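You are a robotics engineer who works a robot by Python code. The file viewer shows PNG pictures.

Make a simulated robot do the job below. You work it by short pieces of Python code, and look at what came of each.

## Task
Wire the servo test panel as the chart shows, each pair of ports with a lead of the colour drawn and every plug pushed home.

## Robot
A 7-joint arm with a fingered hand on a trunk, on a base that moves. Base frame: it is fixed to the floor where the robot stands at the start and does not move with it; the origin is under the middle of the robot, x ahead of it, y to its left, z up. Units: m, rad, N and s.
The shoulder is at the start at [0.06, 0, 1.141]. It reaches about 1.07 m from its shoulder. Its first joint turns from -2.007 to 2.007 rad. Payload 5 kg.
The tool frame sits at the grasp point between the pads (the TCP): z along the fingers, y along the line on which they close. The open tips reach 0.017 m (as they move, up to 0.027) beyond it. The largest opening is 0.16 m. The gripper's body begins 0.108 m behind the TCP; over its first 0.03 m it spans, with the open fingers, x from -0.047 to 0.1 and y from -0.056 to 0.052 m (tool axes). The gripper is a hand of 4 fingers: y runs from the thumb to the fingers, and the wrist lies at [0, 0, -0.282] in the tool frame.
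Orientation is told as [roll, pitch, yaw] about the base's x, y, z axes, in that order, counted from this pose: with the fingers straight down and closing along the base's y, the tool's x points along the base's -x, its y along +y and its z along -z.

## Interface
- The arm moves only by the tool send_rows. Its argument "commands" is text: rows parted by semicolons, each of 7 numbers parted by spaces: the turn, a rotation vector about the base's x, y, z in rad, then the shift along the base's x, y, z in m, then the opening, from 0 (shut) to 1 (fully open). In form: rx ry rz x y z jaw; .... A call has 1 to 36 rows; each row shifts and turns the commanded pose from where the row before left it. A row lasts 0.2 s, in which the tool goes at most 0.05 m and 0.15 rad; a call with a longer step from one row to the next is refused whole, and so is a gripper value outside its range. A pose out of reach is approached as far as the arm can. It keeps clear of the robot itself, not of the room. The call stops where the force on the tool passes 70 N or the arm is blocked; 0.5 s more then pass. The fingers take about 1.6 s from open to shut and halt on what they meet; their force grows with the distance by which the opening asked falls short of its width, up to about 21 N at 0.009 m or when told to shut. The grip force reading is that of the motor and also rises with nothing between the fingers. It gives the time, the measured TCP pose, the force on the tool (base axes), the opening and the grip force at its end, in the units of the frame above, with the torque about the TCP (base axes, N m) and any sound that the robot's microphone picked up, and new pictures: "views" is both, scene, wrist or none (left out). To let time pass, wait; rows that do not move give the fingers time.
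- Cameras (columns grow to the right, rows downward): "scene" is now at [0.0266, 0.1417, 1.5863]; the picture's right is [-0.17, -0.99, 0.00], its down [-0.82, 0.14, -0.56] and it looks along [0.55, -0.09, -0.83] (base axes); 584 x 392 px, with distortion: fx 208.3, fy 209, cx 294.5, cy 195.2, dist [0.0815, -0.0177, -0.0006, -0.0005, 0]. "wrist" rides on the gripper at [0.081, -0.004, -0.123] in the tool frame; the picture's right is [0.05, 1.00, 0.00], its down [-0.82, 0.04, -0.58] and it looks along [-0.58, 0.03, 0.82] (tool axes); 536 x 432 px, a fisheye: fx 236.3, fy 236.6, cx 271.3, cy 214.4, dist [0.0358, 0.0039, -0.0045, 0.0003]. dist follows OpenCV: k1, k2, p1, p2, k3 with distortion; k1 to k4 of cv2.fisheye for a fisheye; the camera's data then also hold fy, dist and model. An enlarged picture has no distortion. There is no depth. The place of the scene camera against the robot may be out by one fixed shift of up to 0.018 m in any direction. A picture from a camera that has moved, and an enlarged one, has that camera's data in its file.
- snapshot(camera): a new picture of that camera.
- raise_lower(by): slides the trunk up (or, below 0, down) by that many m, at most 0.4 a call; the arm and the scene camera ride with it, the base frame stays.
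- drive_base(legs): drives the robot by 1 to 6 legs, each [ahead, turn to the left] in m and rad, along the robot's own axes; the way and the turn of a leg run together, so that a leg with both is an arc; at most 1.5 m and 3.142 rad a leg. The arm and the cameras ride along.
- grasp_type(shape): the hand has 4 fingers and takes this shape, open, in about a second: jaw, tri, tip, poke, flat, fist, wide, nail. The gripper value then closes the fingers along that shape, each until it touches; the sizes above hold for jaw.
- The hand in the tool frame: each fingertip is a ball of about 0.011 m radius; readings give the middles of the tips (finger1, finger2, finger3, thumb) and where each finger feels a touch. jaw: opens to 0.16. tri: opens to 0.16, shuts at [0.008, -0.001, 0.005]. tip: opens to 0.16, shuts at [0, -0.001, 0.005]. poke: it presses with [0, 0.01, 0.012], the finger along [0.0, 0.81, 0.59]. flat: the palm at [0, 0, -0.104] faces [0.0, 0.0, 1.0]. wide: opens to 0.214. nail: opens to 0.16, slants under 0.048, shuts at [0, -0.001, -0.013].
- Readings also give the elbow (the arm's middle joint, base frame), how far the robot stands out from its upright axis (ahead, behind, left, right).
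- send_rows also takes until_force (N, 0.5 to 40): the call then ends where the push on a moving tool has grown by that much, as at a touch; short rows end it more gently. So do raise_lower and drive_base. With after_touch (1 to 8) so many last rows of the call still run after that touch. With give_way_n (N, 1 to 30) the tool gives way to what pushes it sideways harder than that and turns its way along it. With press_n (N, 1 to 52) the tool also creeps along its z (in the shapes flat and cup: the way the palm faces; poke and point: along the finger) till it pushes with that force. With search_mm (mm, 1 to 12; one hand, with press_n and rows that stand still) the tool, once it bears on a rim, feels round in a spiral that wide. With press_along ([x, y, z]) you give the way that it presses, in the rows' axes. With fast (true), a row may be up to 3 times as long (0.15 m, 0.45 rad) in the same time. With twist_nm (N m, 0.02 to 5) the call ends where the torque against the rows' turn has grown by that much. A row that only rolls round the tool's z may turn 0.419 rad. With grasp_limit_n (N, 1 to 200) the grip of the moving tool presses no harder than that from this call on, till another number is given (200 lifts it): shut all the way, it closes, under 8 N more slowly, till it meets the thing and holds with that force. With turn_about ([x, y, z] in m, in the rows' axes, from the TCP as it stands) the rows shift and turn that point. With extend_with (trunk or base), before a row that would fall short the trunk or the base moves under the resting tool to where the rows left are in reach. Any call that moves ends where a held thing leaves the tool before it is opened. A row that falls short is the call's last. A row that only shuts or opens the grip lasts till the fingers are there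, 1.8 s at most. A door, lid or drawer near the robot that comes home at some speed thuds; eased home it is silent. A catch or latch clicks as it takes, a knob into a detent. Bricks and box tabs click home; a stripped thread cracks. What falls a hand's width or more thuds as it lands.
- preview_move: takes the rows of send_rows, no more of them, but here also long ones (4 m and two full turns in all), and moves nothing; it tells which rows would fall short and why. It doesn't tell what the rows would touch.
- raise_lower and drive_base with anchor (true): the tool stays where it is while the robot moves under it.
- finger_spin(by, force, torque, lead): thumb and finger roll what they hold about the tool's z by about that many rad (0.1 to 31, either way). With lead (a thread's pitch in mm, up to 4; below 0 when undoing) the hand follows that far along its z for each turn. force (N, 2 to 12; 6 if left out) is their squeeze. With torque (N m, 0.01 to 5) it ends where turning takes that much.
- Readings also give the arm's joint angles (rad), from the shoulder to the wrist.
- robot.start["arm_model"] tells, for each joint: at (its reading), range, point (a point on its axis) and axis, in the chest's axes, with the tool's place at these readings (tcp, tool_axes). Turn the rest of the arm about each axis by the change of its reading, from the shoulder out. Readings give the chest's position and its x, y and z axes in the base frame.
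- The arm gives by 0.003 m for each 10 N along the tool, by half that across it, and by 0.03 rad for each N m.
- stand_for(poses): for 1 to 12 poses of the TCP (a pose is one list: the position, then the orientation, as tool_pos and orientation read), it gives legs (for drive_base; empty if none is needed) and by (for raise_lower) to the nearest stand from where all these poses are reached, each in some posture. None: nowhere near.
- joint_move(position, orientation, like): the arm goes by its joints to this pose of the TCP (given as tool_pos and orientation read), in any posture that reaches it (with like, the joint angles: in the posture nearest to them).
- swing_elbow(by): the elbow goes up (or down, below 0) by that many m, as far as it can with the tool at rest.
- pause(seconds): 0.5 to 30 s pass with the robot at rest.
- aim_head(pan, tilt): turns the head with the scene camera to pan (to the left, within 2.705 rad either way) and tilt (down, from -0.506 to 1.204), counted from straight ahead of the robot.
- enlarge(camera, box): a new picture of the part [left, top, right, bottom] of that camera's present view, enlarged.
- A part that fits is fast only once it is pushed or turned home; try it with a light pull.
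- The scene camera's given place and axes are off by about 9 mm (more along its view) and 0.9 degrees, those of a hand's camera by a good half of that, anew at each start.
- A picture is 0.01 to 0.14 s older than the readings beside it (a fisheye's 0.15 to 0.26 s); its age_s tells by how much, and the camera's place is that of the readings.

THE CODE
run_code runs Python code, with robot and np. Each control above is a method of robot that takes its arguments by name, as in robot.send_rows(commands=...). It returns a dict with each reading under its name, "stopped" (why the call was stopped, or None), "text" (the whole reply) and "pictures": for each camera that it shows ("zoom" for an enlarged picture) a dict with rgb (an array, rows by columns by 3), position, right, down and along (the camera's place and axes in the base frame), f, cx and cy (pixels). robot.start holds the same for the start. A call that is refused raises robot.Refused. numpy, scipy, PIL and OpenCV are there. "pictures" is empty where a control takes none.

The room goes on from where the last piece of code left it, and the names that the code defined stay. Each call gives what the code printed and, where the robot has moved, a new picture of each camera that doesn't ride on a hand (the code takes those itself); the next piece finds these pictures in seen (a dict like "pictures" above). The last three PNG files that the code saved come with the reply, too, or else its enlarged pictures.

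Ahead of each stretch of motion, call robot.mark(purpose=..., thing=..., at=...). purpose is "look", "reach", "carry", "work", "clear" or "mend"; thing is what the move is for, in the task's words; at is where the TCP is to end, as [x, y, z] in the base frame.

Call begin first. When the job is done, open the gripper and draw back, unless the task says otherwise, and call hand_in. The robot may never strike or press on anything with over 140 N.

Request:
begin()

```text
The code runs in /workdir/runs/start0.
time_s: 0.0
tool_pos: [0.4855, -0.1217, 1.1059]
orientation: [0.001, 0.0, 0.001]
contact_force: [0.6, 0.4, -0.1]
moment: [0.03, 0.02, 0.01]
finger_gap: 0.1603
grasp_force: 0.0
shape: jaw
fingertips: [[0.0295, 0.0903, 0.0072], [0.0003, 0.0907, 0.0072], [-0.0298, 0.0902, 0.0073], [-0.0005, -0.0924, 0.0039]]
joint angles: [0.581, 0.086, 0.323, 1.936, -0.403, 1.326, -2.189]
elbow: [0.1258, -0.0274, 1.5219]
trunk travel left (down, up): [-0.75, 0.24]
robot x, y, heading: [0.0001, -0.0005, 0.0]
stands out: [0.551, 0.302, 0.345, 0.345]
chest position: [0.0006, 0.0001, 1.1404]
chest axes: [[1.0, 0.0, 0.0], [0.0, 1.0, 0.0], [0.0, 0.0, 1.0]]
head pan, tilt: [-0.169, 0.983]
at 0 s; pictures: scene
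```

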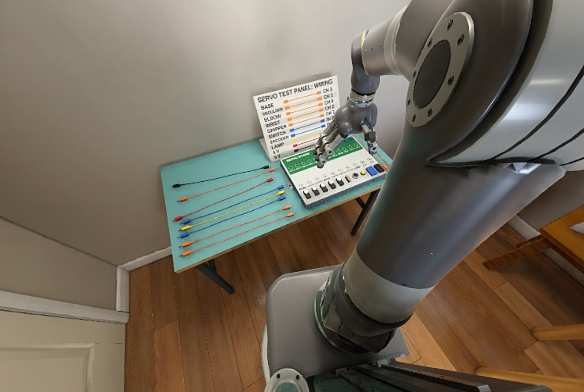

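```python
import cv2, json
from PIL import Image
print(robot.start.keys())
print(robot.start['arm_model'])
p=robot.start['pictures']['scene']
print({k:v for k,v in p.items() if k!='rgb'})
def save(pic,name):
    Image.fromarray(pic['rgb'] if isinstance(pic,dict) else pic).save(name)
z1=robot.enlarge(camera='scene',box=[245,70,350,165])
z2=robot.enlarge(camera='scene',box=[275,130,395,215])
z3=robot.enlarge(camera='scene',box=[160,150,305,270])
for i,z in enumerate([z1,z2,z3]):
    q=z['pictures']['zoom']; print({k:v for k,v in q.items() if k!='rgb'}, q['rgb'].shape); save(q,f'z{i}.png')
```

```text
dict_keys(['stopped', 'text', 'time_s', 'tool_pos', 'orientation', 'contact_force', 'moment', 'finger_gap', 'grasp_force', 'shape', 'fingertips', 'joint angles', 'elbow', 'trunk travel left (down, up)', 'robot x, y, heading', 'stands out', 'chest position', 'chest axes', 'head pan, tilt', 'pictures', 'arm_model'])
{'at': [0.58102, 0.08622, 0.32323, 1.93574, -0.40282, 1.32645, -2.18899], 'range': [[-1.95477, 1.95477], [-0.31416, 2.70526], [-2.56563, 2.56563], [0.03491, 2.56563], [-2.86234, 2.86234], [-2.86234, 2.86234], [-3.00197, 3.00197]], 'point': [[0.06, 0.0, -0.0999], [0.06, 0.0, 0.0001], [0.0683, -0.0055, 0.1157], [0.1259, -0.0283, 0.3823], [0.2522, -0.0612, 0.3636], [0.4861, -0.1199, 0.2482], [0.4861, -0.1199, 0.1782]], 'axis': [[0.0, 0.0, -1.0], [0.5489, 0.8359, 0.0], [0.0719, -0.0473, 0.9963], [0.2559, 0.9663, 0.0274], [0.8749, -0.2194, -0.4317], [0.5018, 0.7056, -0.5002], [-0.0001, 0.0, -1.0]], 'slides': [False, False, False, False, False, False, False], 'tcp': [0.4861, -0.1199, -0.0335], 'tool_axes': [[-1.0, 0.0, 0.0001], [0.0, 1.0, 0.0], [-0.0001, 0.0, -1.0]]}
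{'position': array([0.0266, 0.1417, 1.5863]), 'right': array([-0.1693, -0.9856,  0.    ]), 'down': array([-0.8197,  0.1408, -0.5553]), 'along': array([ 0.5473, -0.094 , -0.8317]), 'f': 208.3, 'cx': 294.5, 'cy': 195.2, 'fy': 209.0, 'dist': array([ 0.0815, -0.0177, -0.0006, -0.0005,  0.    ]), 'model': 'radial', 'age_s': 0.022}
{'position': array([0.0266, 0.1417, 1.5863]), 'right': array([-0.1693, -0.9856,  0.    ]), 'down': array([-0.8197,  0.1408, -0.5553]), 'along': array([ 0.5473, -0.094 , -0.8317]), 'f': 889.9, 'cx': 279.2, 'cy': 519.0, 'age_s': 0.022} (391, 584, 3)
{'position': array([0.0266, 0.1417, 1.5863]), 'right': array([-0.1693, -0.9856,  0.    ]), 'down': array([-0.8197,  0.1408, -0.5553]), 'along': array([ 0.5473, -0.094 , -0.8317]), 'f': 969.9, 'cx': 107.2, 'cy': 299.7, 'age_s': 0.022} (391, 584, 3)
{'position': array([0.0266, 0.1417, 1.5863]), 'right': array([-0.1693, -0.9856,  0.    ]), 'down': array([-0.8197,  0.1408, -0.5553]), 'along': array([ 0.5473, -0.094 , -0.8317]), 'f': 686.8, 'cx': 489.8, 'cy': 147.7, 'age_s': 0.022} (391, 584, 3)
at 0 s; pictures: z0.png, z1.png, z2.png
```

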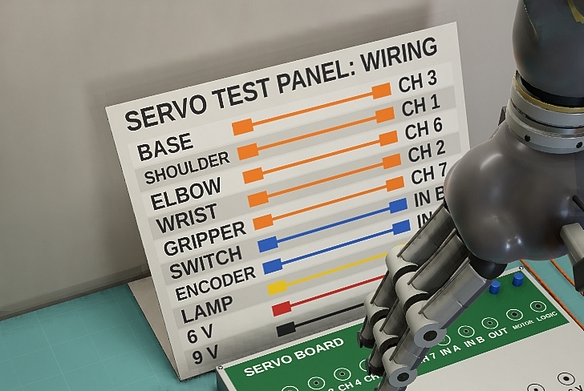

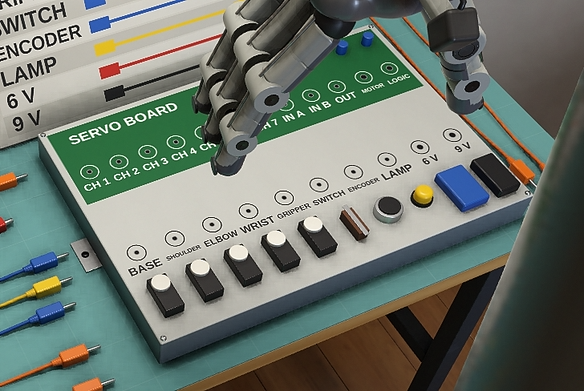

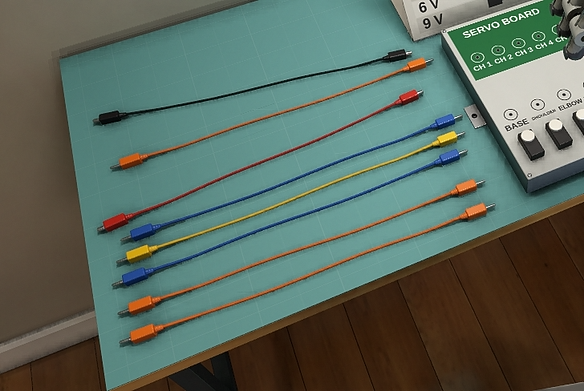

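```python
w=robot.snapshot(camera='wrist'); q=w['pictures']['wrist']; print({k:v for k,v in q.items() if k!='rgb'}); save(q,'w0.png')
z1=robot.enlarge(camera='scene',box=[255,160,305,225])
z2=robot.enlarge(camera='scene',box=[345,130,410,200])
for i,z in enumerate([z1,z2]):
    q=z['pictures']['zoom']; print({k:v for k,v in q.items() if k!='rgb'}, q['rgb'].shape); save(q,f'z{i}.png')
```

```text
{'position': array([ 0.4047, -0.1236,  1.2312]), 'right': array([-4.950e-02,  9.988e-01,  8.000e-04]), 'down': array([0.8159, 0.04  , 0.5769]), 'along': array([ 0.5762,  0.0292, -0.8168]), 'f': 236.3, 'cx': 271.3, 'cy': 214.4, 'fy': 236.6, 'dist': array([ 0.0358,  0.0039, -0.0045,  0.0003]), 'model': 'fisheye', 'age_s': 0.197}
{'position': array([0.0266, 0.1417, 1.5863]), 'right': array([-0.1693, -0.9856,  0.    ]), 'down': array([-0.8197,  0.1408, -0.5553]), 'along': array([ 0.5473, -0.094 , -0.8317]), 'f': 1262.0, 'cx': 379.3, 'cy': 211.8, 'age_s': 0.022} (391, 584, 3)
{'position': array([0.0266, 0.1417, 1.5863]), 'right': array([-0.1693, -0.9856,  0.    ]), 'down': array([-0.8197,  0.1408, -0.5553]), 'along': array([ 0.5473, -0.094 , -0.8317]), 'f': 1182.8, 'cx': -170.6, 'cy': 364.2, 'age_s': 0.022} (391, 584, 3)
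at 0 s; pictures: w0.png, z0.png, z1.png
```

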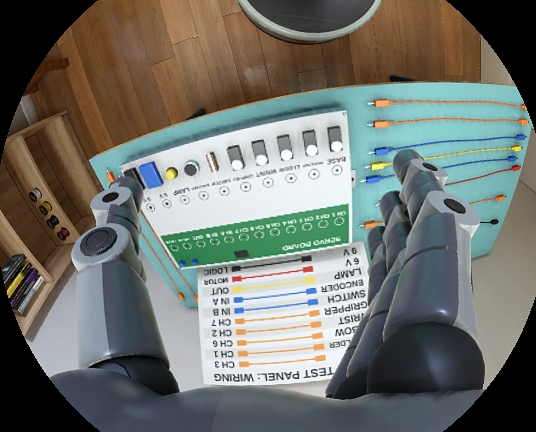

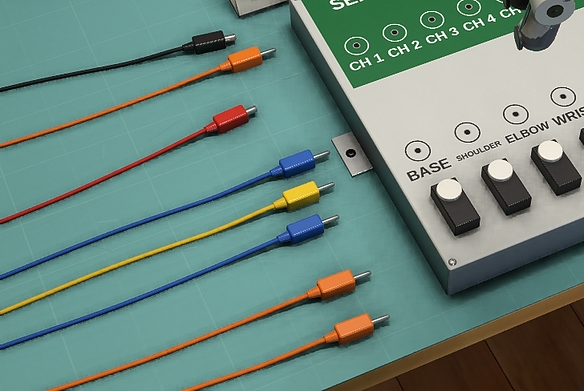

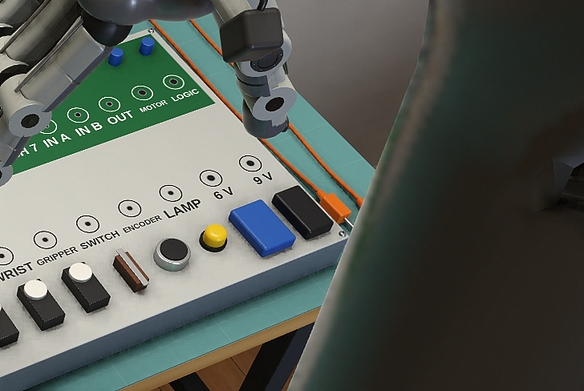

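```python
W0=w['pictures']['wrist']
zs=[]
for i,b in enumerate([[190,240,380,390],[110,110,360,280],[80,140,220,320]]):
    z=robot.enlarge(camera='wrist',box=b)
    q=z['pictures']['zoom']; zs.append(q); print({k:v for k,v in q.items() if k!='rgb'}, q['rgb'].shape); save(np.ascontiguousarray(q['rgb'][::-1,::-1]),f'z{i}.png')
```

```text
{'position': array([ 0.4047, -0.1236,  1.2312]), 'right': array([-4.950e-02,  9.988e-01,  8.000e-04]), 'down': array([0.8159, 0.04  , 0.5769]), 'along': array([ 0.5762,  0.0292, -0.8168]), 'f': 518.6, 'cx': 224.2, 'cy': -11.7, 'age_s': 0.197} (536, 536, 3)
{'position': array([ 0.4047, -0.1236,  1.2312]), 'right': array([-4.950e-02,  9.988e-01,  8.000e-04]), 'down': array([0.8159, 0.04  , 0.5769]), 'along': array([ 0.5762,  0.0292, -0.8168]), 'f': 421.1, 'cx': 359.9, 'cy': 314.3, 'age_s': 0.197} (536, 536, 3)
{'position': array([ 0.4047, -0.1236,  1.2312]), 'right': array([-4.950e-02,  9.988e-01,  8.000e-04]), 'down': array([0.8159, 0.04  , 0.5769]), 'along': array([ 0.5762,  0.0292, -0.8168]), 'f': 527.8, 'cx': 616.2, 'cy': 215.8, 'age_s': 0.197} (536, 536, 3)
at 0 s; pictures: z0.png, z1.png, z2.png
```

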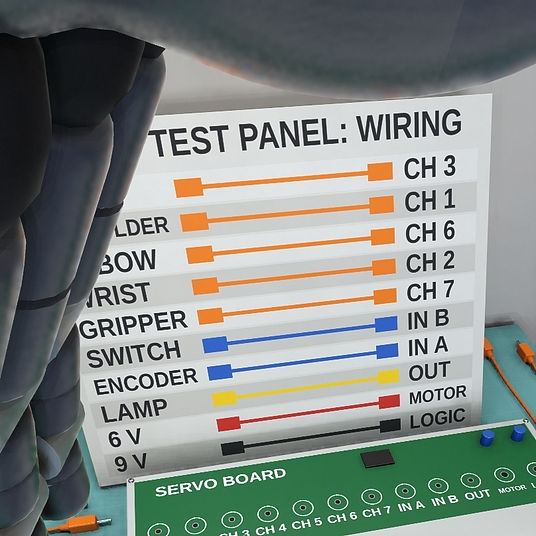

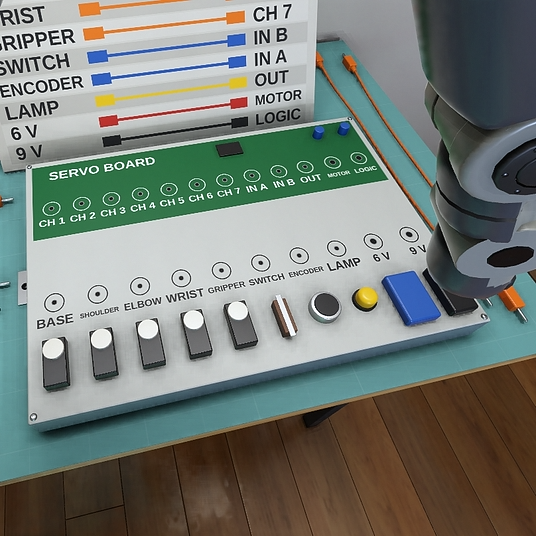

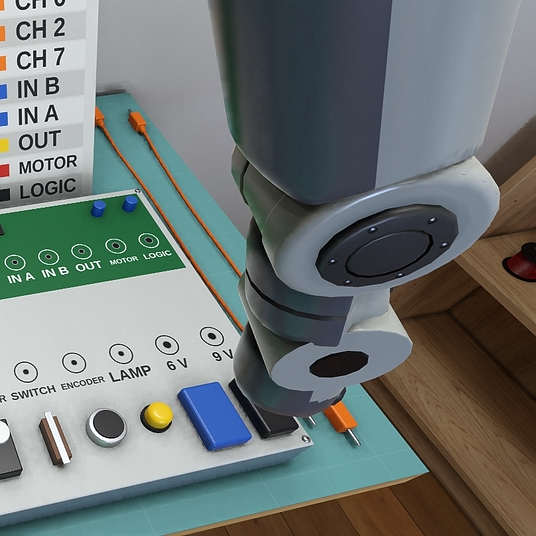

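```python
def zoom(cam,box,name=None,flip=False,scale=1):
    q=robot.enlarge(camera=cam,box=[float(b) for b in box])['pictures']['zoom']
    if name:
        im=q['rgb']
        if scale!=1: im=cv2.resize(im,None,fx=scale,fy=scale,interpolation=cv2.INTER_CUBIC)
        save(im,name)
    return q
def ray(p,u,v):
    x=(u-p['cx'])/p['f']; y=(v-p['cy'])/p.get('fy',p['f'])
    if p.get('model')=='fisheye':
        r=np.hypot(x,y); th=r; k=p['dist']
        for _ in range(20):
            th=r/(1+k[0]*th**2+k[1]*th**4+k[2]*th**6+k[3]*th**8)
        d=np.array([x/r*np.sin(th),y/r*np.sin(th),np.cos(th)])
    elif p.get('model')=='radial':
        o=cv2.undistortPoints(np.array([[[x,y]]],float),np.eye(3),np.array(p['dist']))[0,0]; d=np.array([o[0],o[1],1])
    else: d=np.array([x,y,1.])
    d=d[0]*p['right']+d[1]*p['down']+d[2]*p['along']
    return np.array(p['position']),d/np.linalg.norm(d)
def proj(p,X):
    X=np.array(X)-p['position']; c=np.array([X@p['right'],X@p['down'],X@p['along']])
    if p.get('model')=='fisheye':
        r=np.hypot(c[0],c[1]); th=np.arctan2(r,c[2]); k=p['dist']
        td=th*(1+k[0]*th**2+k[1]*th**4+k[2]*th**6+k[3]*th**8); x,y=c[0]/r*td,c[1]/r*td
    elif p.get('model')=='radial':
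        x,y=cv2.projectPoints(c[None],np.zeros(3),np.zeros(3),np.eye(3),np.array(p['dist']))[0][0,0]
    else: x,y=c[0]/c[2],c[1]/c[2]
    return np.array([x*p['f']+p['cx'],y*p.get('fy',p['f'])+p['cy']])
def tri(rs):
    A=np.zeros((3,3));b=np.zeros(3)
    for o,d in rs:
        M=np.eye(3)-np.outer(d,d);A+=M;b+=M@o
    X=np.linalg.solve(A,b)
    return X,[float(np.linalg.norm(np.cross(X-o,d))) for o,d in rs]
def onz(p,u,v,z):
    o,d=ray(p,u,v); return o+d*(z-o[2])/d[2]
S0=robot.start['pictures']['scene']
sA=zoom('scene',[275,135,395,215],'z0.png',scale=2)
wA=zoom('wrist',[130,105,370,280],'z1.png',scale=2)
wB=zoom('wrist',[335,90,425,180],'z2.png',scale=2)
for q in (sA,wA,wB): print({k:v for k,v in q.items() if k in('f','cx','cy')})
```

```text
{'f': 1028.6, 'cx': 95.9, 'cy': 294.0}
{'f': 447.8, 'cx': 324.0, 'cy': 321.7}
{'f': 974.7, 'cx': -270.8, 'cy': 666.7}
at 0 s; pictures: z0.png, z1.png, z2.png
```

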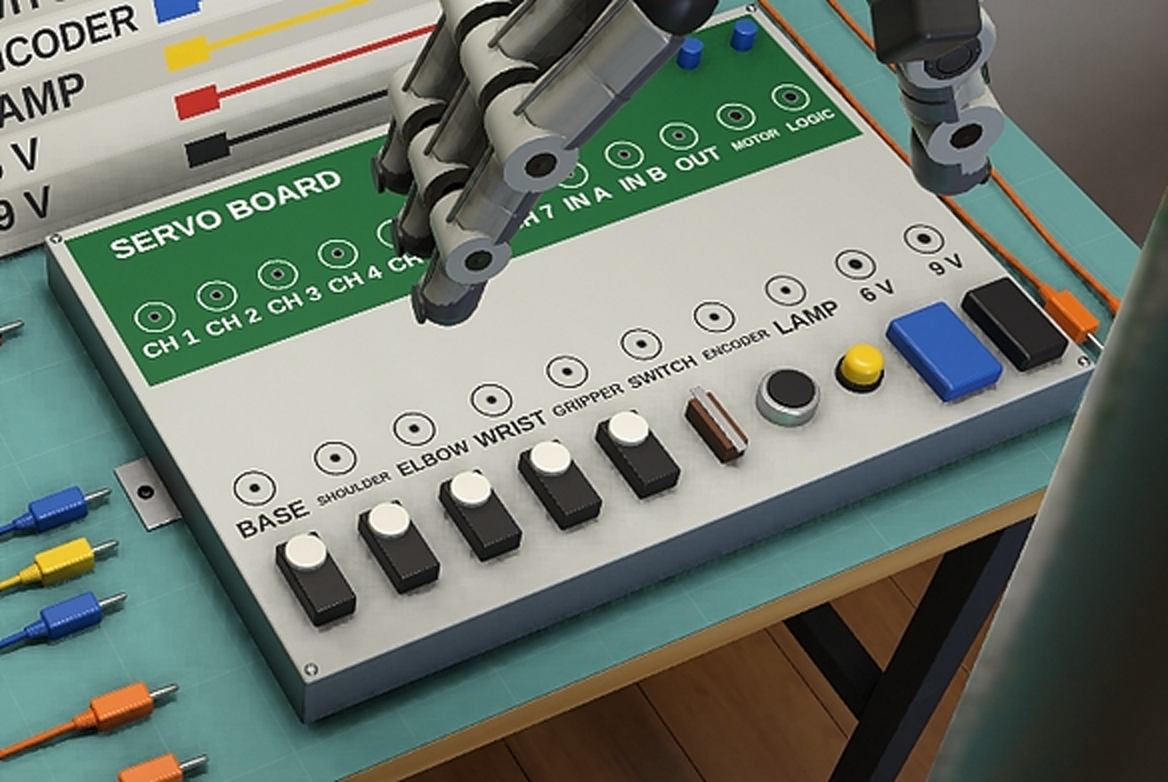

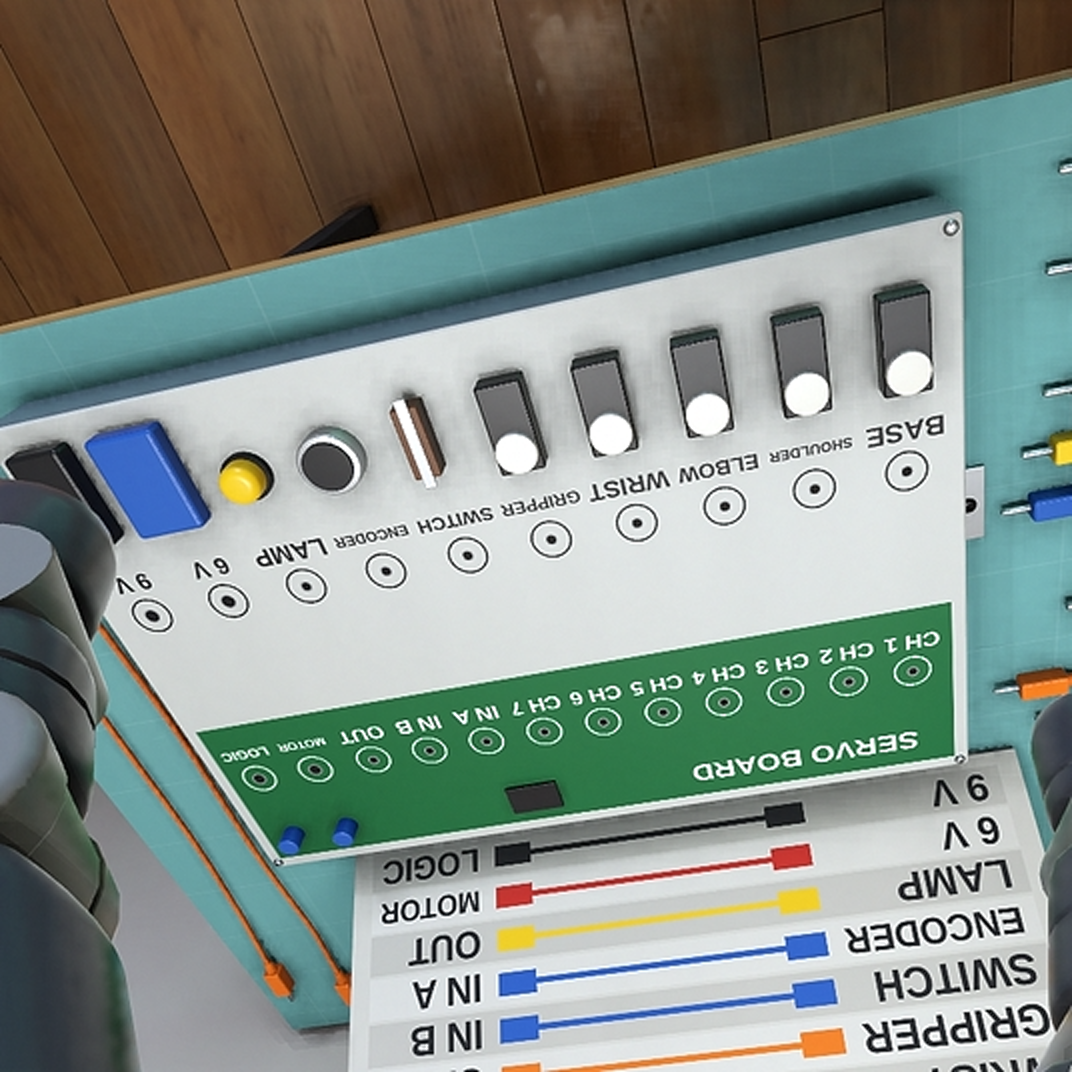

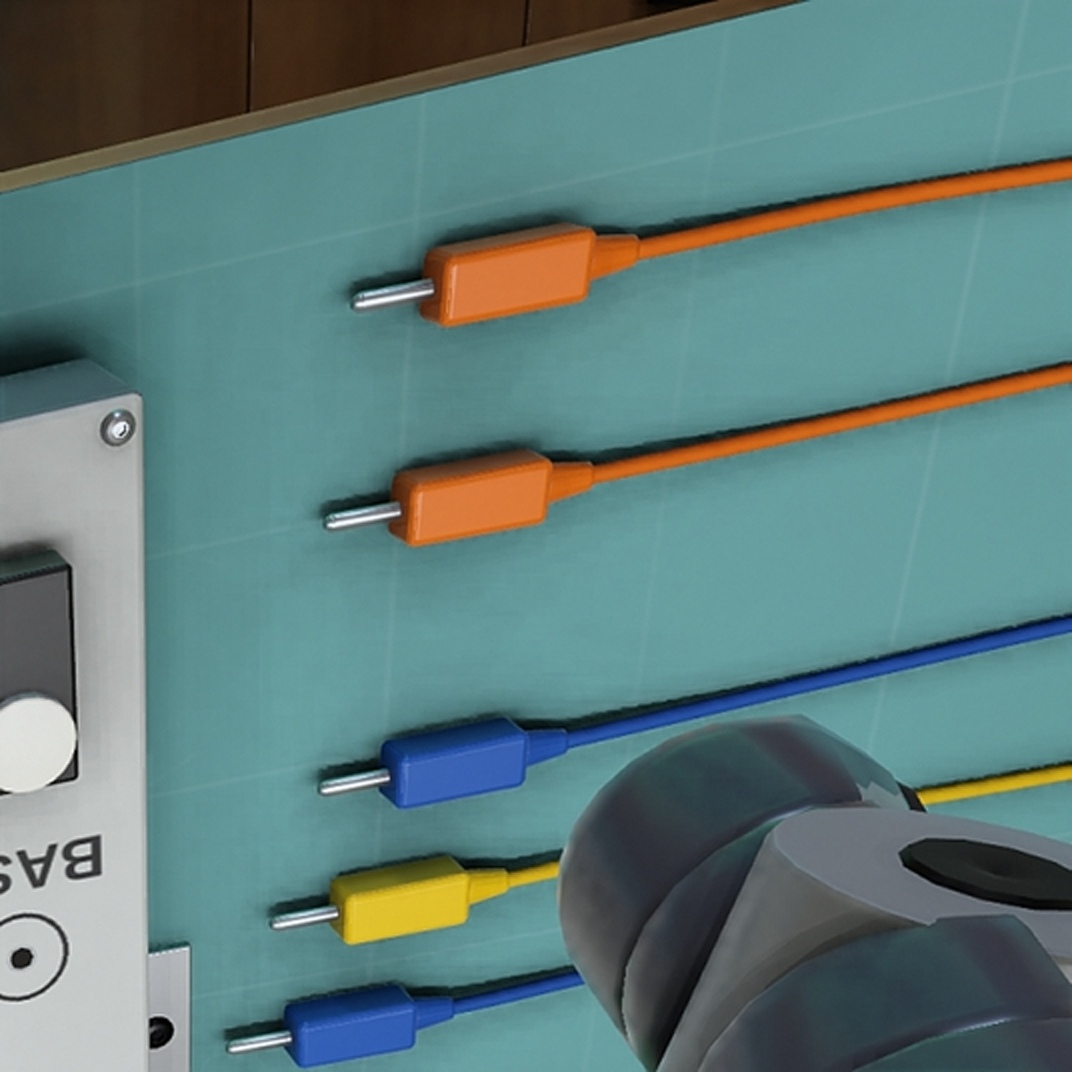

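```python
def h(u,v,s=2): return ((u+0.5)/s-0.5,(v+0.5)/s-0.5)
front=['BASE','SHOULDER','ELBOW','WRIST','GRIPPER','SWITCH','ENCODER','LAMP','6V','9V']
back=['CH1','CH2','CH3','CH4','CH5','CH6','CH7','INA','INB','OUT','MOTOR','LOGIC']
sF=[(255,488),(335,458),(414,428),(491,399),(567,371),(641,344),(714,317),(786,290),(856,264),(924,239)]
wF=[(906,471),(814,488),(724,506),(637,523),(551,539),(468,555),(386,571),(306,586),(228,601),(152,615)]
sB={'CH1':(155,317),'CH2':(217,295),'CH3':(278,274),'CH4':(338,253),'INB':(624,154),'OUT':(679,135),'MOTOR':(736,116),'LOGIC':(790,97)}
wBk=[(913,671),(849,681),(786,692),(724,702),(663,712),(603,722),(544,732),(486,741),(429,751),(373,760),(315,769),(259,778)]
P0={}
for n,a,b in zip(front,sF,wF):
    X,e=tri([ray(sA,*h(*a)),ray(wA,*h(*b))]);P0[n]=X;print(n,X.round(4),np.round(e,4))
for n,b in zip(back,wBk):
    if n in sB:
        X,e=tri([ray(sA,*h(*sB[n])),ray(wA,*h(*b))]);P0[n]=X;print(n,X.round(4),np.round(e,4))
for n,a,b in [('scrFL',(310,669),(951,227)),('scrBL',(56,239),(960,759)),('scrBR',(751,9),(278,862)),('tab',(146,492),(970,505))]:
    X,e=tri([ray(sA,*h(*a)),ray(wA,*h(*b))]);print(n,X.round(4),np.round(e,4))
for n,a,b in [('or2tip',(177,688),(325,521)),('bluetip',(125,597),(320,786)),('yeltip',(117,544),(272,922)),('blue2tip',(109,492),(227,1046))]:
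    X,e=tri([ray(sA,*h(*a)),ray(wB,*h(*b))]);print(n,X.round(4),np.round(e,4))
```

```text
BASE [0.5873 0.0158 0.8118] [0.0002 0.0002]
SHOULDER [ 0.6034 -0.0268  0.8036] [0.0005 0.0005]
ELBOW [ 0.6216 -0.0711  0.7936] [0.0012 0.0012]
WRIST [ 0.6411 -0.117   0.7817] [0.0021 0.0021]
GRIPPER [ 0.6635 -0.166   0.7658] [0.0033 0.0033]
SWITCH [ 0.689  -0.2183  0.7463] [0.0048 0.0048]
ENCODER [ 0.7174 -0.2751  0.7244] [0.007 0.007]
LAMP [ 0.7371 -0.3293  0.7156] [0.0101 0.0101]
6V [ 0.7317 -0.3657  0.7411] [0.0134 0.0134]
9V [ 0.6827 -0.3629  0.8213] [0.0157 0.0157]
CH1 [0.7071 0.0454 0.8105] [0.0052 0.0052]
CH2 [0.7208 0.0113 0.8048] [0.0049 0.0049]
CH3 [ 0.7363 -0.0234  0.7975] [0.0051 0.0051]
CH4 [ 0.7533 -0.0592  0.7887] [0.005 0.005]
INB [ 0.9059 -0.2798  0.6767] [0.0054 0.0054]
OUT [ 0.9765 -0.3499  0.6147] [0.0054 0.0054]
MOTOR [ 1.1142 -0.4641  0.4856] [0.0057 0.0057]
LOGIC [ 1.5081 -0.7387  0.1025] [0.0061 0.0061]
scrFL [0.4752 0.01   0.8232] [0.0038 0.0038]
scrBL [0.766  0.0868 0.8159] [0.0075 0.0075]
scrBR [ 0.9403 -0.3672  0.7597] [0.0166 0.0166]
tab [0.6165 0.0641 0.783 ] [0.0018 0.0018]
or2tip [0.495  0.0669 0.793 ] [0.0019 0.0019]
bluetip [0.5512 0.0833 0.7902] [0. 0.]
yeltip [0.5849 0.0827 0.787 ] [0.0012 0.0012]
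blue2tip [0.619  0.0819 0.7841] [0.002 0.002]
at 0 s; pictures: none, as the robot has not moved
```

```python
from scipy.optimize import least_squares
from scipy.spatial.transform import Rotation as Rot
def adj(p,d):
    q=dict(p); R=Rot.from_rotvec(d[3:6]).as_matrix()
    q['position']=np.array(p['position'])+d[:3]
    for k in('right','down','along'): q[k]=R@np.array(p[k])
    return q
def ports_of(x):
    x0,y0,z0,yaw,pf,pb,D,off=x
    ex=np.array([np.cos(yaw),np.sin(yaw),0]); ey=np.array([-np.sin(yaw),np.cos(yaw),0]); o=np.array([x0,y0,z0])
    P={}
    for i,n in enumerate(front): P[n]=o-ey*pf*(i-4.5)
    for i,n in enumerate(back): P[n]=o+ex*D-ey*(pb*(i-5.5)+off)
    return P
extra=[((310,669),wA,(951,227)),((56,239),wA,(960,759)),((146,492),wA,(970,505)),((177,688),wB,(325,521)),((125,597),wB,(320,786)),((117,544),wB,(272,922)),((109,492),wB,(227,1046))]
def res(x):
    P=ports_of(x[:8]); s=adj(sA,x[8:14]); r=[]
    w_=adj(wA,x[14:20])
    for n,a,b in zip(front,sF,wF):
        r+=list((proj(s,P[n])-h(*a))/0.4)+list((proj(w_,P[n])-h(*b))/0.4)
    for n,b in zip(back,wBk):
        r+=list((proj(w_,P[n])-h(*b))/0.4)
        if n in sB: r+=list((proj(s,P[n])-h(*sB[n]))/0.4)
    for a,c,b in extra:
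        X,e=tri([ray(s,*h(*a)),ray(adj(c,x[14:20]),*h(*b))]); r.append(e[0]/0.0004)
    r+=list(x[8:11]/0.009)+list(x[11:14]/0.01)+list(x[14:17]/0.003)+list(x[17:20]/0.006)
    return np.array(r)
f=least_squares(res,np.r_[0.63,-0.17,0.81,0.2,0.042,0.034,0.12,0,np.zeros(12)],x_scale=0.01)
print(f.x.round(4),np.abs(f.fun).max(),np.sqrt(np.diag(np.linalg.inv(f.jac.T@f.jac))).round(4))
PX=f.x[:8].copy(); dS=f.x[8:14].copy(); dW=f.x[14:20].copy()
P=ports_of(PX)
for n in P: print(n,P[n].round(4))
for a,c,b in extra:
    X,e=tri([ray(adj(sA,dS),*h(*a)),ray(adj(c,dW),*h(*b))]); print(X.round(4),np.round(e,4))
sL=zoom('scene',[160,150,305,270],'z0.png',scale=2)
sR=zoom('wrist',[80,140,220,320],'z1.png',scale=2)
```

```text
[ 6.076e-01 -1.745e-01  8.667e-01  2.558e-01  4.000e-02  3.230e-02
  1.107e-01 -1.300e-03 -3.000e-03 -1.870e-02  9.300e-03 -4.000e-04
 -1.020e-02 -6.300e-03  3.000e-04  2.100e-03 -1.000e-03  2.500e-03
  4.400e-03 -1.200e-03] 2.6522605900942153 [0.0051 0.0035 0.0073 0.0052 0.0007 0.0005 0.0018 0.0003 0.0066 0.0053
 0.0064 0.0028 0.004  0.0051 0.0029 0.0029 0.0029 0.0024 0.0048 0.005 ]
BASE [ 5.620e-01 -2.000e-04  8.667e-01]
SHOULDER [ 0.5721 -0.0389  0.8667]
ELBOW [ 0.5823 -0.0776  0.8667]
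WRIST [ 0.5924 -0.1164  0.8667]
GRIPPER [ 0.6025 -0.1551  0.8667]
SWITCH [ 0.6127 -0.1939  0.8667]
ENCODER [ 0.6228 -0.2326  0.8667]
LAMP [ 0.6329 -0.2714  0.8667]
6V [ 0.643  -0.3101  0.8667]
9V [ 0.6532 -0.3489  0.8667]
CH1 [0.6694 0.0269 0.8667]
CH2 [ 0.6776 -0.0044  0.8667]
CH3 [ 0.6858 -0.0357  0.8667]
CH4 [ 0.6939 -0.067   0.8667]
CH5 [ 0.7021 -0.0983  0.8667]
CH6 [ 0.7103 -0.1296  0.8667]
CH7 [ 0.7185 -0.1609  0.8667]
INA [ 0.7267 -0.1922  0.8667]
INB [ 0.7349 -0.2235  0.8667]
OUT [ 0.743  -0.2548  0.8667]
MOTOR [ 0.7512 -0.286   0.8667]
LOGIC [ 0.7594 -0.3173  0.8667]
[ 0.4637 -0.0045  0.8682] [0.0002 0.0002]
[0.7281 0.0657 0.8661] [0.0001 0.0001]
[0.5907 0.0447 0.8367] [0.0001 0.0001]
[0.483  0.0488 0.8377] [0. 0.]
[0.5339 0.0635 0.8376] [0. 0.]
[0.5639 0.0624 0.8367] [0.0001 0.0001]
[0.5941 0.0614 0.8359] [0.0001 0.0001]
at 0 s; pictures: z0.png, z1.png
```

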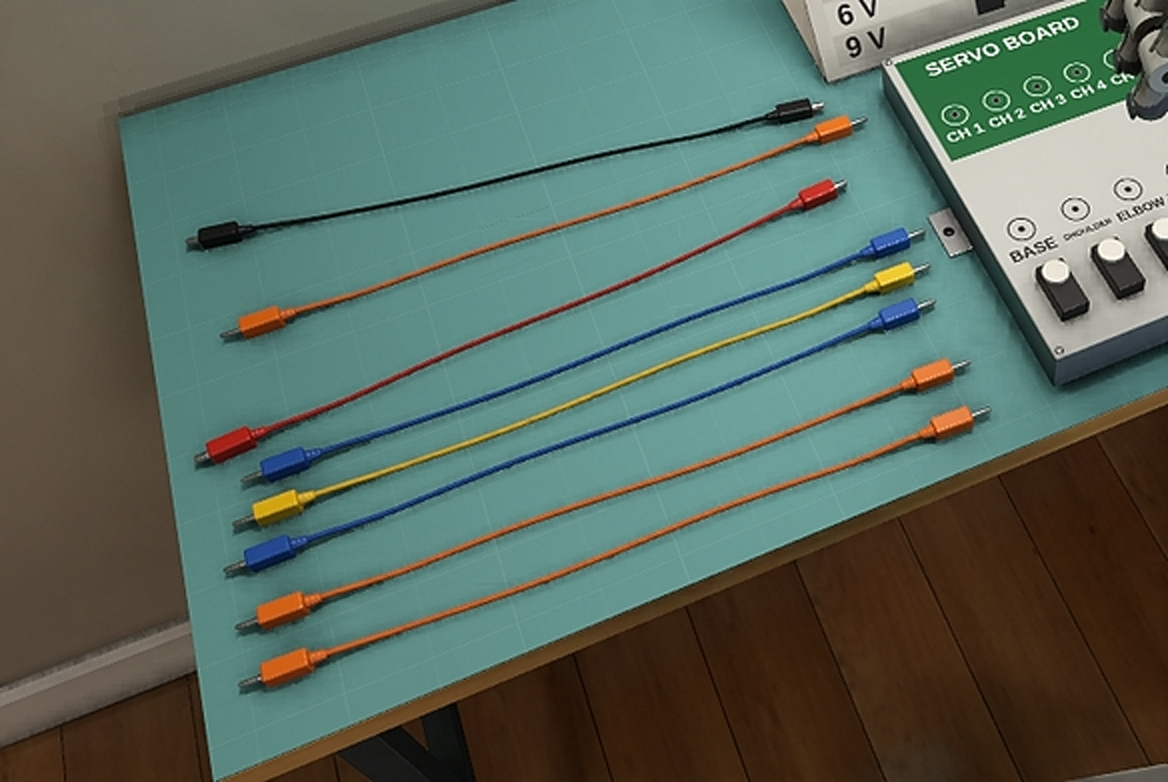

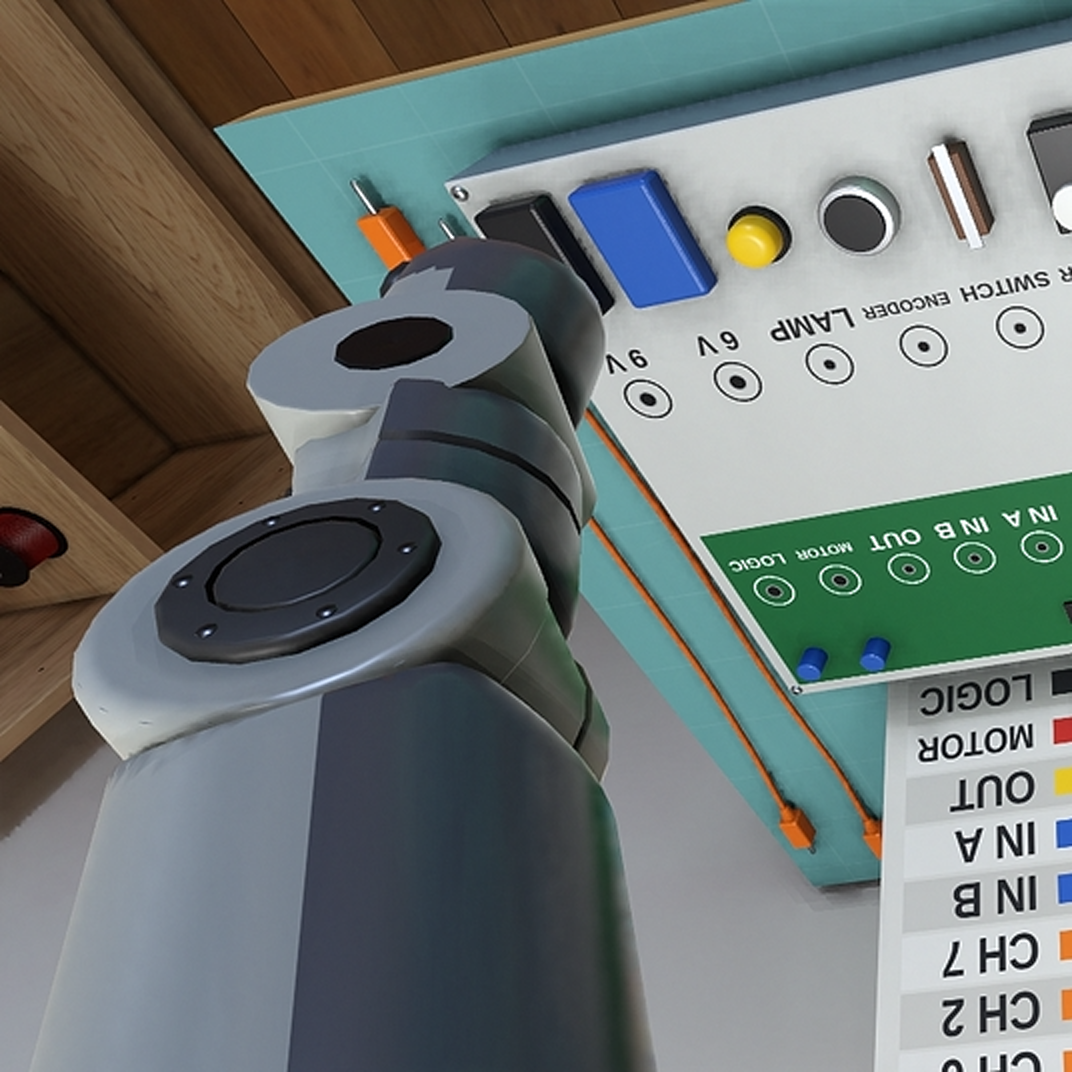

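```python
def projN(p,X):
    X=np.asarray(X)-p['position']; c=np.stack([X@p['right'],X@p['down'],X@p['along']],-1)
    if p.get('model')=='fisheye':
        r=np.hypot(c[...,0],c[...,1])+1e-12; th=np.arctan2(r,c[...,2]); k=p['dist']
        td=th*(1+k[0]*th**2+k[1]*th**4+k[2]*th**6+k[3]*th**8); x,y=c[...,0]/r*td,c[...,1]/r*td
    else:
        x,y=c[...,0]/c[...,2],c[...,1]/c[...,2]
        if p.get('model')=='radial':
            k=p['dist']; r2=x*x+y*y; g=1+k[0]*r2+k[1]*r2*r2
            x,y=x*g+2*k[2]*x*y+k[3]*(r2+2*x*x), y*g+k[2]*(r2+2*y*y)+2*k[3]*x*y
    return np.stack([x*p['f']+p['cx'],y*p.get('fy',p['f'])+p['cy']],-1)
def pframe(PX):
    y=PX[3]; return np.array(PX[:3]),np.array([[np.cos(y),-np.sin(y),0],[np.sin(y),np.cos(y),0],[0,0,1]])
O,RP=pframe(PX)
def toP(X): return (np.asarray(X)-O)@RP
def toB(X): return np.asarray(X)@RP.T+O
s=adj(sL,dS); ZT=0.830
names=['black','orA','red','blueB','yellow','blueF','orB','orC']
near=[((795,111),(823,106)),((833,129),(864,121)),((818,193),(846,185)),((890,242),(924,234)),((895,276),(929,267)),((899,314),(934,303)),((933,374),(970,365)),((951,422),(990,410))]
far=[((220,234),(186,244)),((261,322),(221,335)),((231,445),(194,461)),((283,464),(243,479)),((277,508),(233,525)),((268,552),(224,571)),((281,610),(237,627)),((286,666),(239,686))]
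for n,a,b in zip(names,near,far):
    pts=[onz(s,*h(*q),ZT+0.007) for q in (*a,*b)]
    print(n,[toP(q)[:2].round(3).tolist() for q in pts],'len',np.linalg.norm(pts[0]-pts[2]).round(3),'base',pts[0].round(3),pts[2].round(3))
print('table',[toP(onz(s,*h(*q),ZT)).round(3) for q in [(118,115),(215,780),(500,3),(1168,390)]])
print('chart foot',[toP(onz(s,*h(*q),ZT)).round(3) for q in [(828,82),(783,5)]])
w_=adj(sR,dW)
print('right',[toP(onz(w_,*h(*q),ZT+0.007)).round(3) for q in [(390,237),(355,180),(445,220),(797,828),(813,852),(876,836)]])
print('table',[toP(onz(w_,*h(*q),ZT)).round(3) for q in [(216,127),(820,886)]])
print('panel',[toP(onz(w_,*h(*q),PX[2])).round(3) for q in [(446,183),(790,697)]])
print('scr',toP([0.4637,-0.0045,0.8682]),toP([0.7281,0.0657,0.8661]))
# chart corners
sC=zoom('scene',[245,70,350,165]); wC=zoom('wrist',[190,240,380,390])
print('chart TR',[toP(v).round(3) if i==0 else v for i,v in enumerate(tri([ray(adj(sC,dS),456,22),ray(adj(wC,dW),535-492,535-94)]))])
for q in [(104,107),(181,380),(128,284)]:
    o,d=ray(adj(sC,dS),*q); print(q,[toP(o+d*(z-o[2])/d[2]).round(3) for z in (0.83,1.0,1.05,1.1)])
for q in [(492,94),(478,437),(97,490)]:
    o,d=ray(adj(wC,dW),535-q[0],535-q[1]); print(q,[toP(o+d*(z-o[2])/d[2]).round(3) for z in (0.83,0.86,1.0,1.05,1.1)])
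```

```text
black [[0.188, 0.274], [0.184, 0.254], [0.248, 0.674], [0.249, 0.697]] len 0.405 base [0.72  0.138 0.837] [0.677 0.541 0.837]
orA [[0.16, 0.255], [0.157, 0.232], [0.161, 0.66], [0.162, 0.685]] len 0.404 base [0.697 0.113 0.837] [0.597 0.504 0.837]
red [[0.109, 0.287], [0.107, 0.266], [0.075, 0.69], [0.073, 0.713]] len 0.405 base [0.64  0.13  0.837] [0.505 0.512 0.837]
blueB [[0.048, 0.257], [0.044, 0.233], [0.047, 0.663], [0.047, 0.687]] len 0.406 base [0.589 0.086 0.837] [0.486 0.479 0.837]
yellow [[0.02, 0.265], [0.017, 0.241], [0.018, 0.671], [0.018, 0.697]] len 0.406 base [0.56  0.087 0.837] [0.456 0.479 0.837]
blueF [[-0.01, 0.274], [-0.011, 0.25], [-0.009, 0.68], [-0.01, 0.706]] len 0.406 base [0.529 0.089 0.837] [0.427 0.481 0.837]
orB [[-0.062, 0.273], [-0.066, 0.248], [-0.049, 0.679], [-0.049, 0.704]] len 0.407 base [0.479 0.074 0.837] [0.388 0.47  0.837]
orC [[-0.099, 0.276], [-0.101, 0.251], [-0.084, 0.682], [-0.085, 0.708]] len 0.406 base [0.442 0.068 0.837] [0.353 0.464 0.837]
table [array([ 0.401,  0.73 , -0.037]), array([-0.13 ,  0.729, -0.037]), array([ 0.399,  0.445, -0.037]), array([-0.132,  0.138, -0.037])]
chart foot [array([ 0.211,  0.24 , -0.037]), array([ 0.303,  0.242, -0.037])]
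right [array([-0.077, -0.264, -0.03 ]), array([-0.101, -0.262, -0.03 ]), array([-0.079, -0.238, -0.03 ]), array([ 0.322, -0.276, -0.03 ]), array([ 0.347, -0.277, -0.03 ]), array([ 0.34 , -0.232, -0.03 ])]
table [array([-0.129, -0.306, -0.037]), array([ 0.393, -0.296, -0.037])]
panel [array([-0.099, -0.203,  0.   ]), array([ 0.181, -0.203,  0.   ])]
scr [-0.09620063  0.20088213  0.00151848] [ 0.17735802  0.20191221 -0.00058152]
chart TR [array([ 0.356, -0.172,  0.218]), [6.186866234444333e-05, 6.186866234447264e-05]]
(104, 107) [array([ 0.787,  0.142, -0.037]), array([0.504, 0.207, 0.133]), array([0.42 , 0.226, 0.183]), array([0.337, 0.245, 0.233])]
(181, 380) [array([ 0.211,  0.239, -0.037]), array([0.056, 0.283, 0.133]), array([0.01 , 0.296, 0.183]), array([-0.036,  0.309,  0.233])]
(128, 284) [array([ 0.394,  0.241, -0.037]), array([0.198, 0.284, 0.133]), array([0.14 , 0.297, 0.183]), array([0.082, 0.309, 0.233])]
(492, 94) [array([ 1.305, -0.656, -0.037]), array([ 1.193, -0.599, -0.007]), array([ 0.673, -0.334,  0.133]), array([ 0.487, -0.239,  0.183]), array([ 0.301, -0.144,  0.233])]
(478, 437) [array([ 0.198, -0.165, -0.037]), array([ 0.169, -0.145, -0.007]), array([ 0.036, -0.051,  0.133]), array([-0.011, -0.018,  0.183]), array([-0.059,  0.016,  0.233])]
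(97, 490) [array([ 0.207,  0.245, -0.037]), array([ 0.177,  0.235, -0.007]), array([0.041, 0.185, 0.133]), array([-0.007,  0.167,  0.183]), array([-0.056,  0.149,  0.233])]
at 0 s; pictures: 016_zoom.png, 017_zoom.png
```

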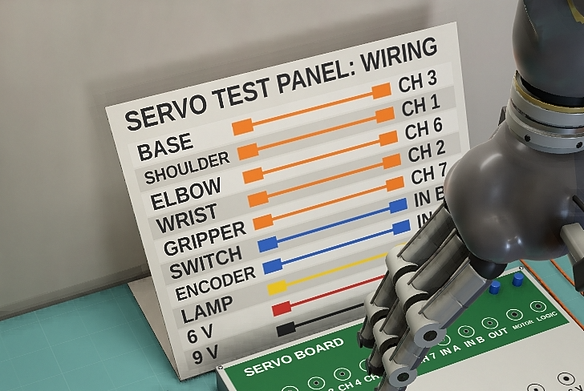

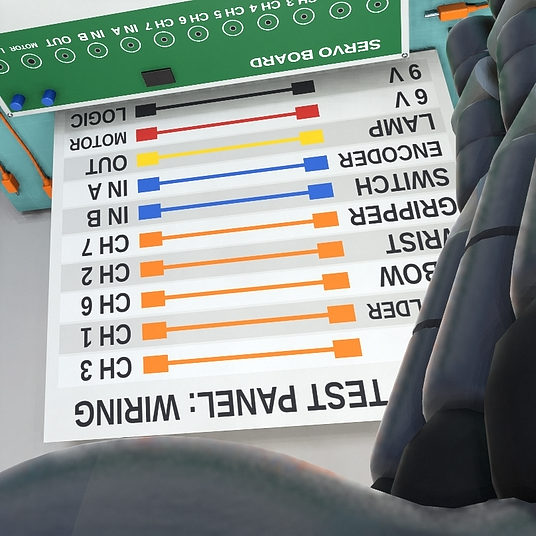

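```python
s0=adj(S0,dS); w0=adj(W0,dW)
for n,q in [('Lfoot front',(233,292)),('Lfoot',(196,264)),('Rfoot',(353,234)),('corner',(122,268)),('wall',(168,253)),('leftwall',(128,320)),('chair',(485,266)),('wallR',(540,232))]:
    print(n,toP(onz(s0,*q,0.0))[:2].round(3),onz(s0,*q,0.0)[:2].round(3))
for n,q in [('base front',(305,43)),('base l',(240,5)),('base r',(380,5)),('shelf',(72,110)),('shelf2',(65,58)),('foot',(203,110)),('footL',(392,76))]:
    print(n,[onz(w0,*q,z)[:2].round(3) for z in (0,0.3)],toP(onz(w0,*q,0))[:2].round(3))
for q in [(268,280),(335,266),(268,345),(408,352)]:
    print('chest',[onz(s0,*q,z)[:2].round(3) for z in (0.95,1.0,1.04)])
print('robot in panel frame',toP([0,0,0]))
zoom('scene',[230,230,430,392],'z0.png',scale=2); zoom('wrist',[170,0,450,130],'z1.png',scale=2)
save(cv2.resize(S0['rgb'],None,fx=2,fy=2,interpolation=cv2.INTER_CUBIC),'z2.png')
```

```text
Lfoot front [-0.057  0.708] [0.374 0.496]
Lfoot [0.247 0.904] [0.618 0.762]
Rfoot [-0.048 -0.292] [ 0.635 -0.469]
corner [0.446 1.374] [0.691 1.268]
wall [0.422 1.077] [0.743 0.974]
leftwall [0.076 1.337] [0.343 1.138]
chair [-0.635 -1.006] [ 0.248 -1.308]
wallR [-0.614 -1.604] [ 0.419 -1.882]
base front [array([0.268, 0.036]), array([ 0.302, -0.002])] [-0.275  0.29 ]
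base l [array([ 0.092, -0.277]), array([ 0.168, -0.239])] [-0.525  0.031]
base r [array([0.002, 0.392]), array([0.1  , 0.267])] [-0.443  0.701]
shelf [array([ 0.538, -1.339]), array([ 0.506, -1.042])] [-0.362 -1.109]
shelf2 [array([ 0.208, -1.332]), array([ 0.256, -1.037])] [-0.679 -1.019]
foot [array([ 0.622, -0.461]), array([ 0.569, -0.378])] [-0.058 -0.281]
footL [array([0.361, 0.508]), array([0.372, 0.355])] [-0.066  0.723]
chest [array([0.178, 0.175]), array([0.166, 0.171]), array([0.157, 0.167])]
chest [array([ 0.182, -0.029]), array([ 0.17 , -0.017]), array([ 0.16 , -0.007])]
chest [array([0.031, 0.189]), array([0.03 , 0.184]), array([0.03, 0.18])]
chest [array([-0.038, -0.142]), array([-0.033, -0.121]), array([-0.029, -0.105])]
robot in panel frame [-0.54367943  0.32254013 -0.86668152]
at 0 s; pictures: z0.png, z1.png, z2.png
```

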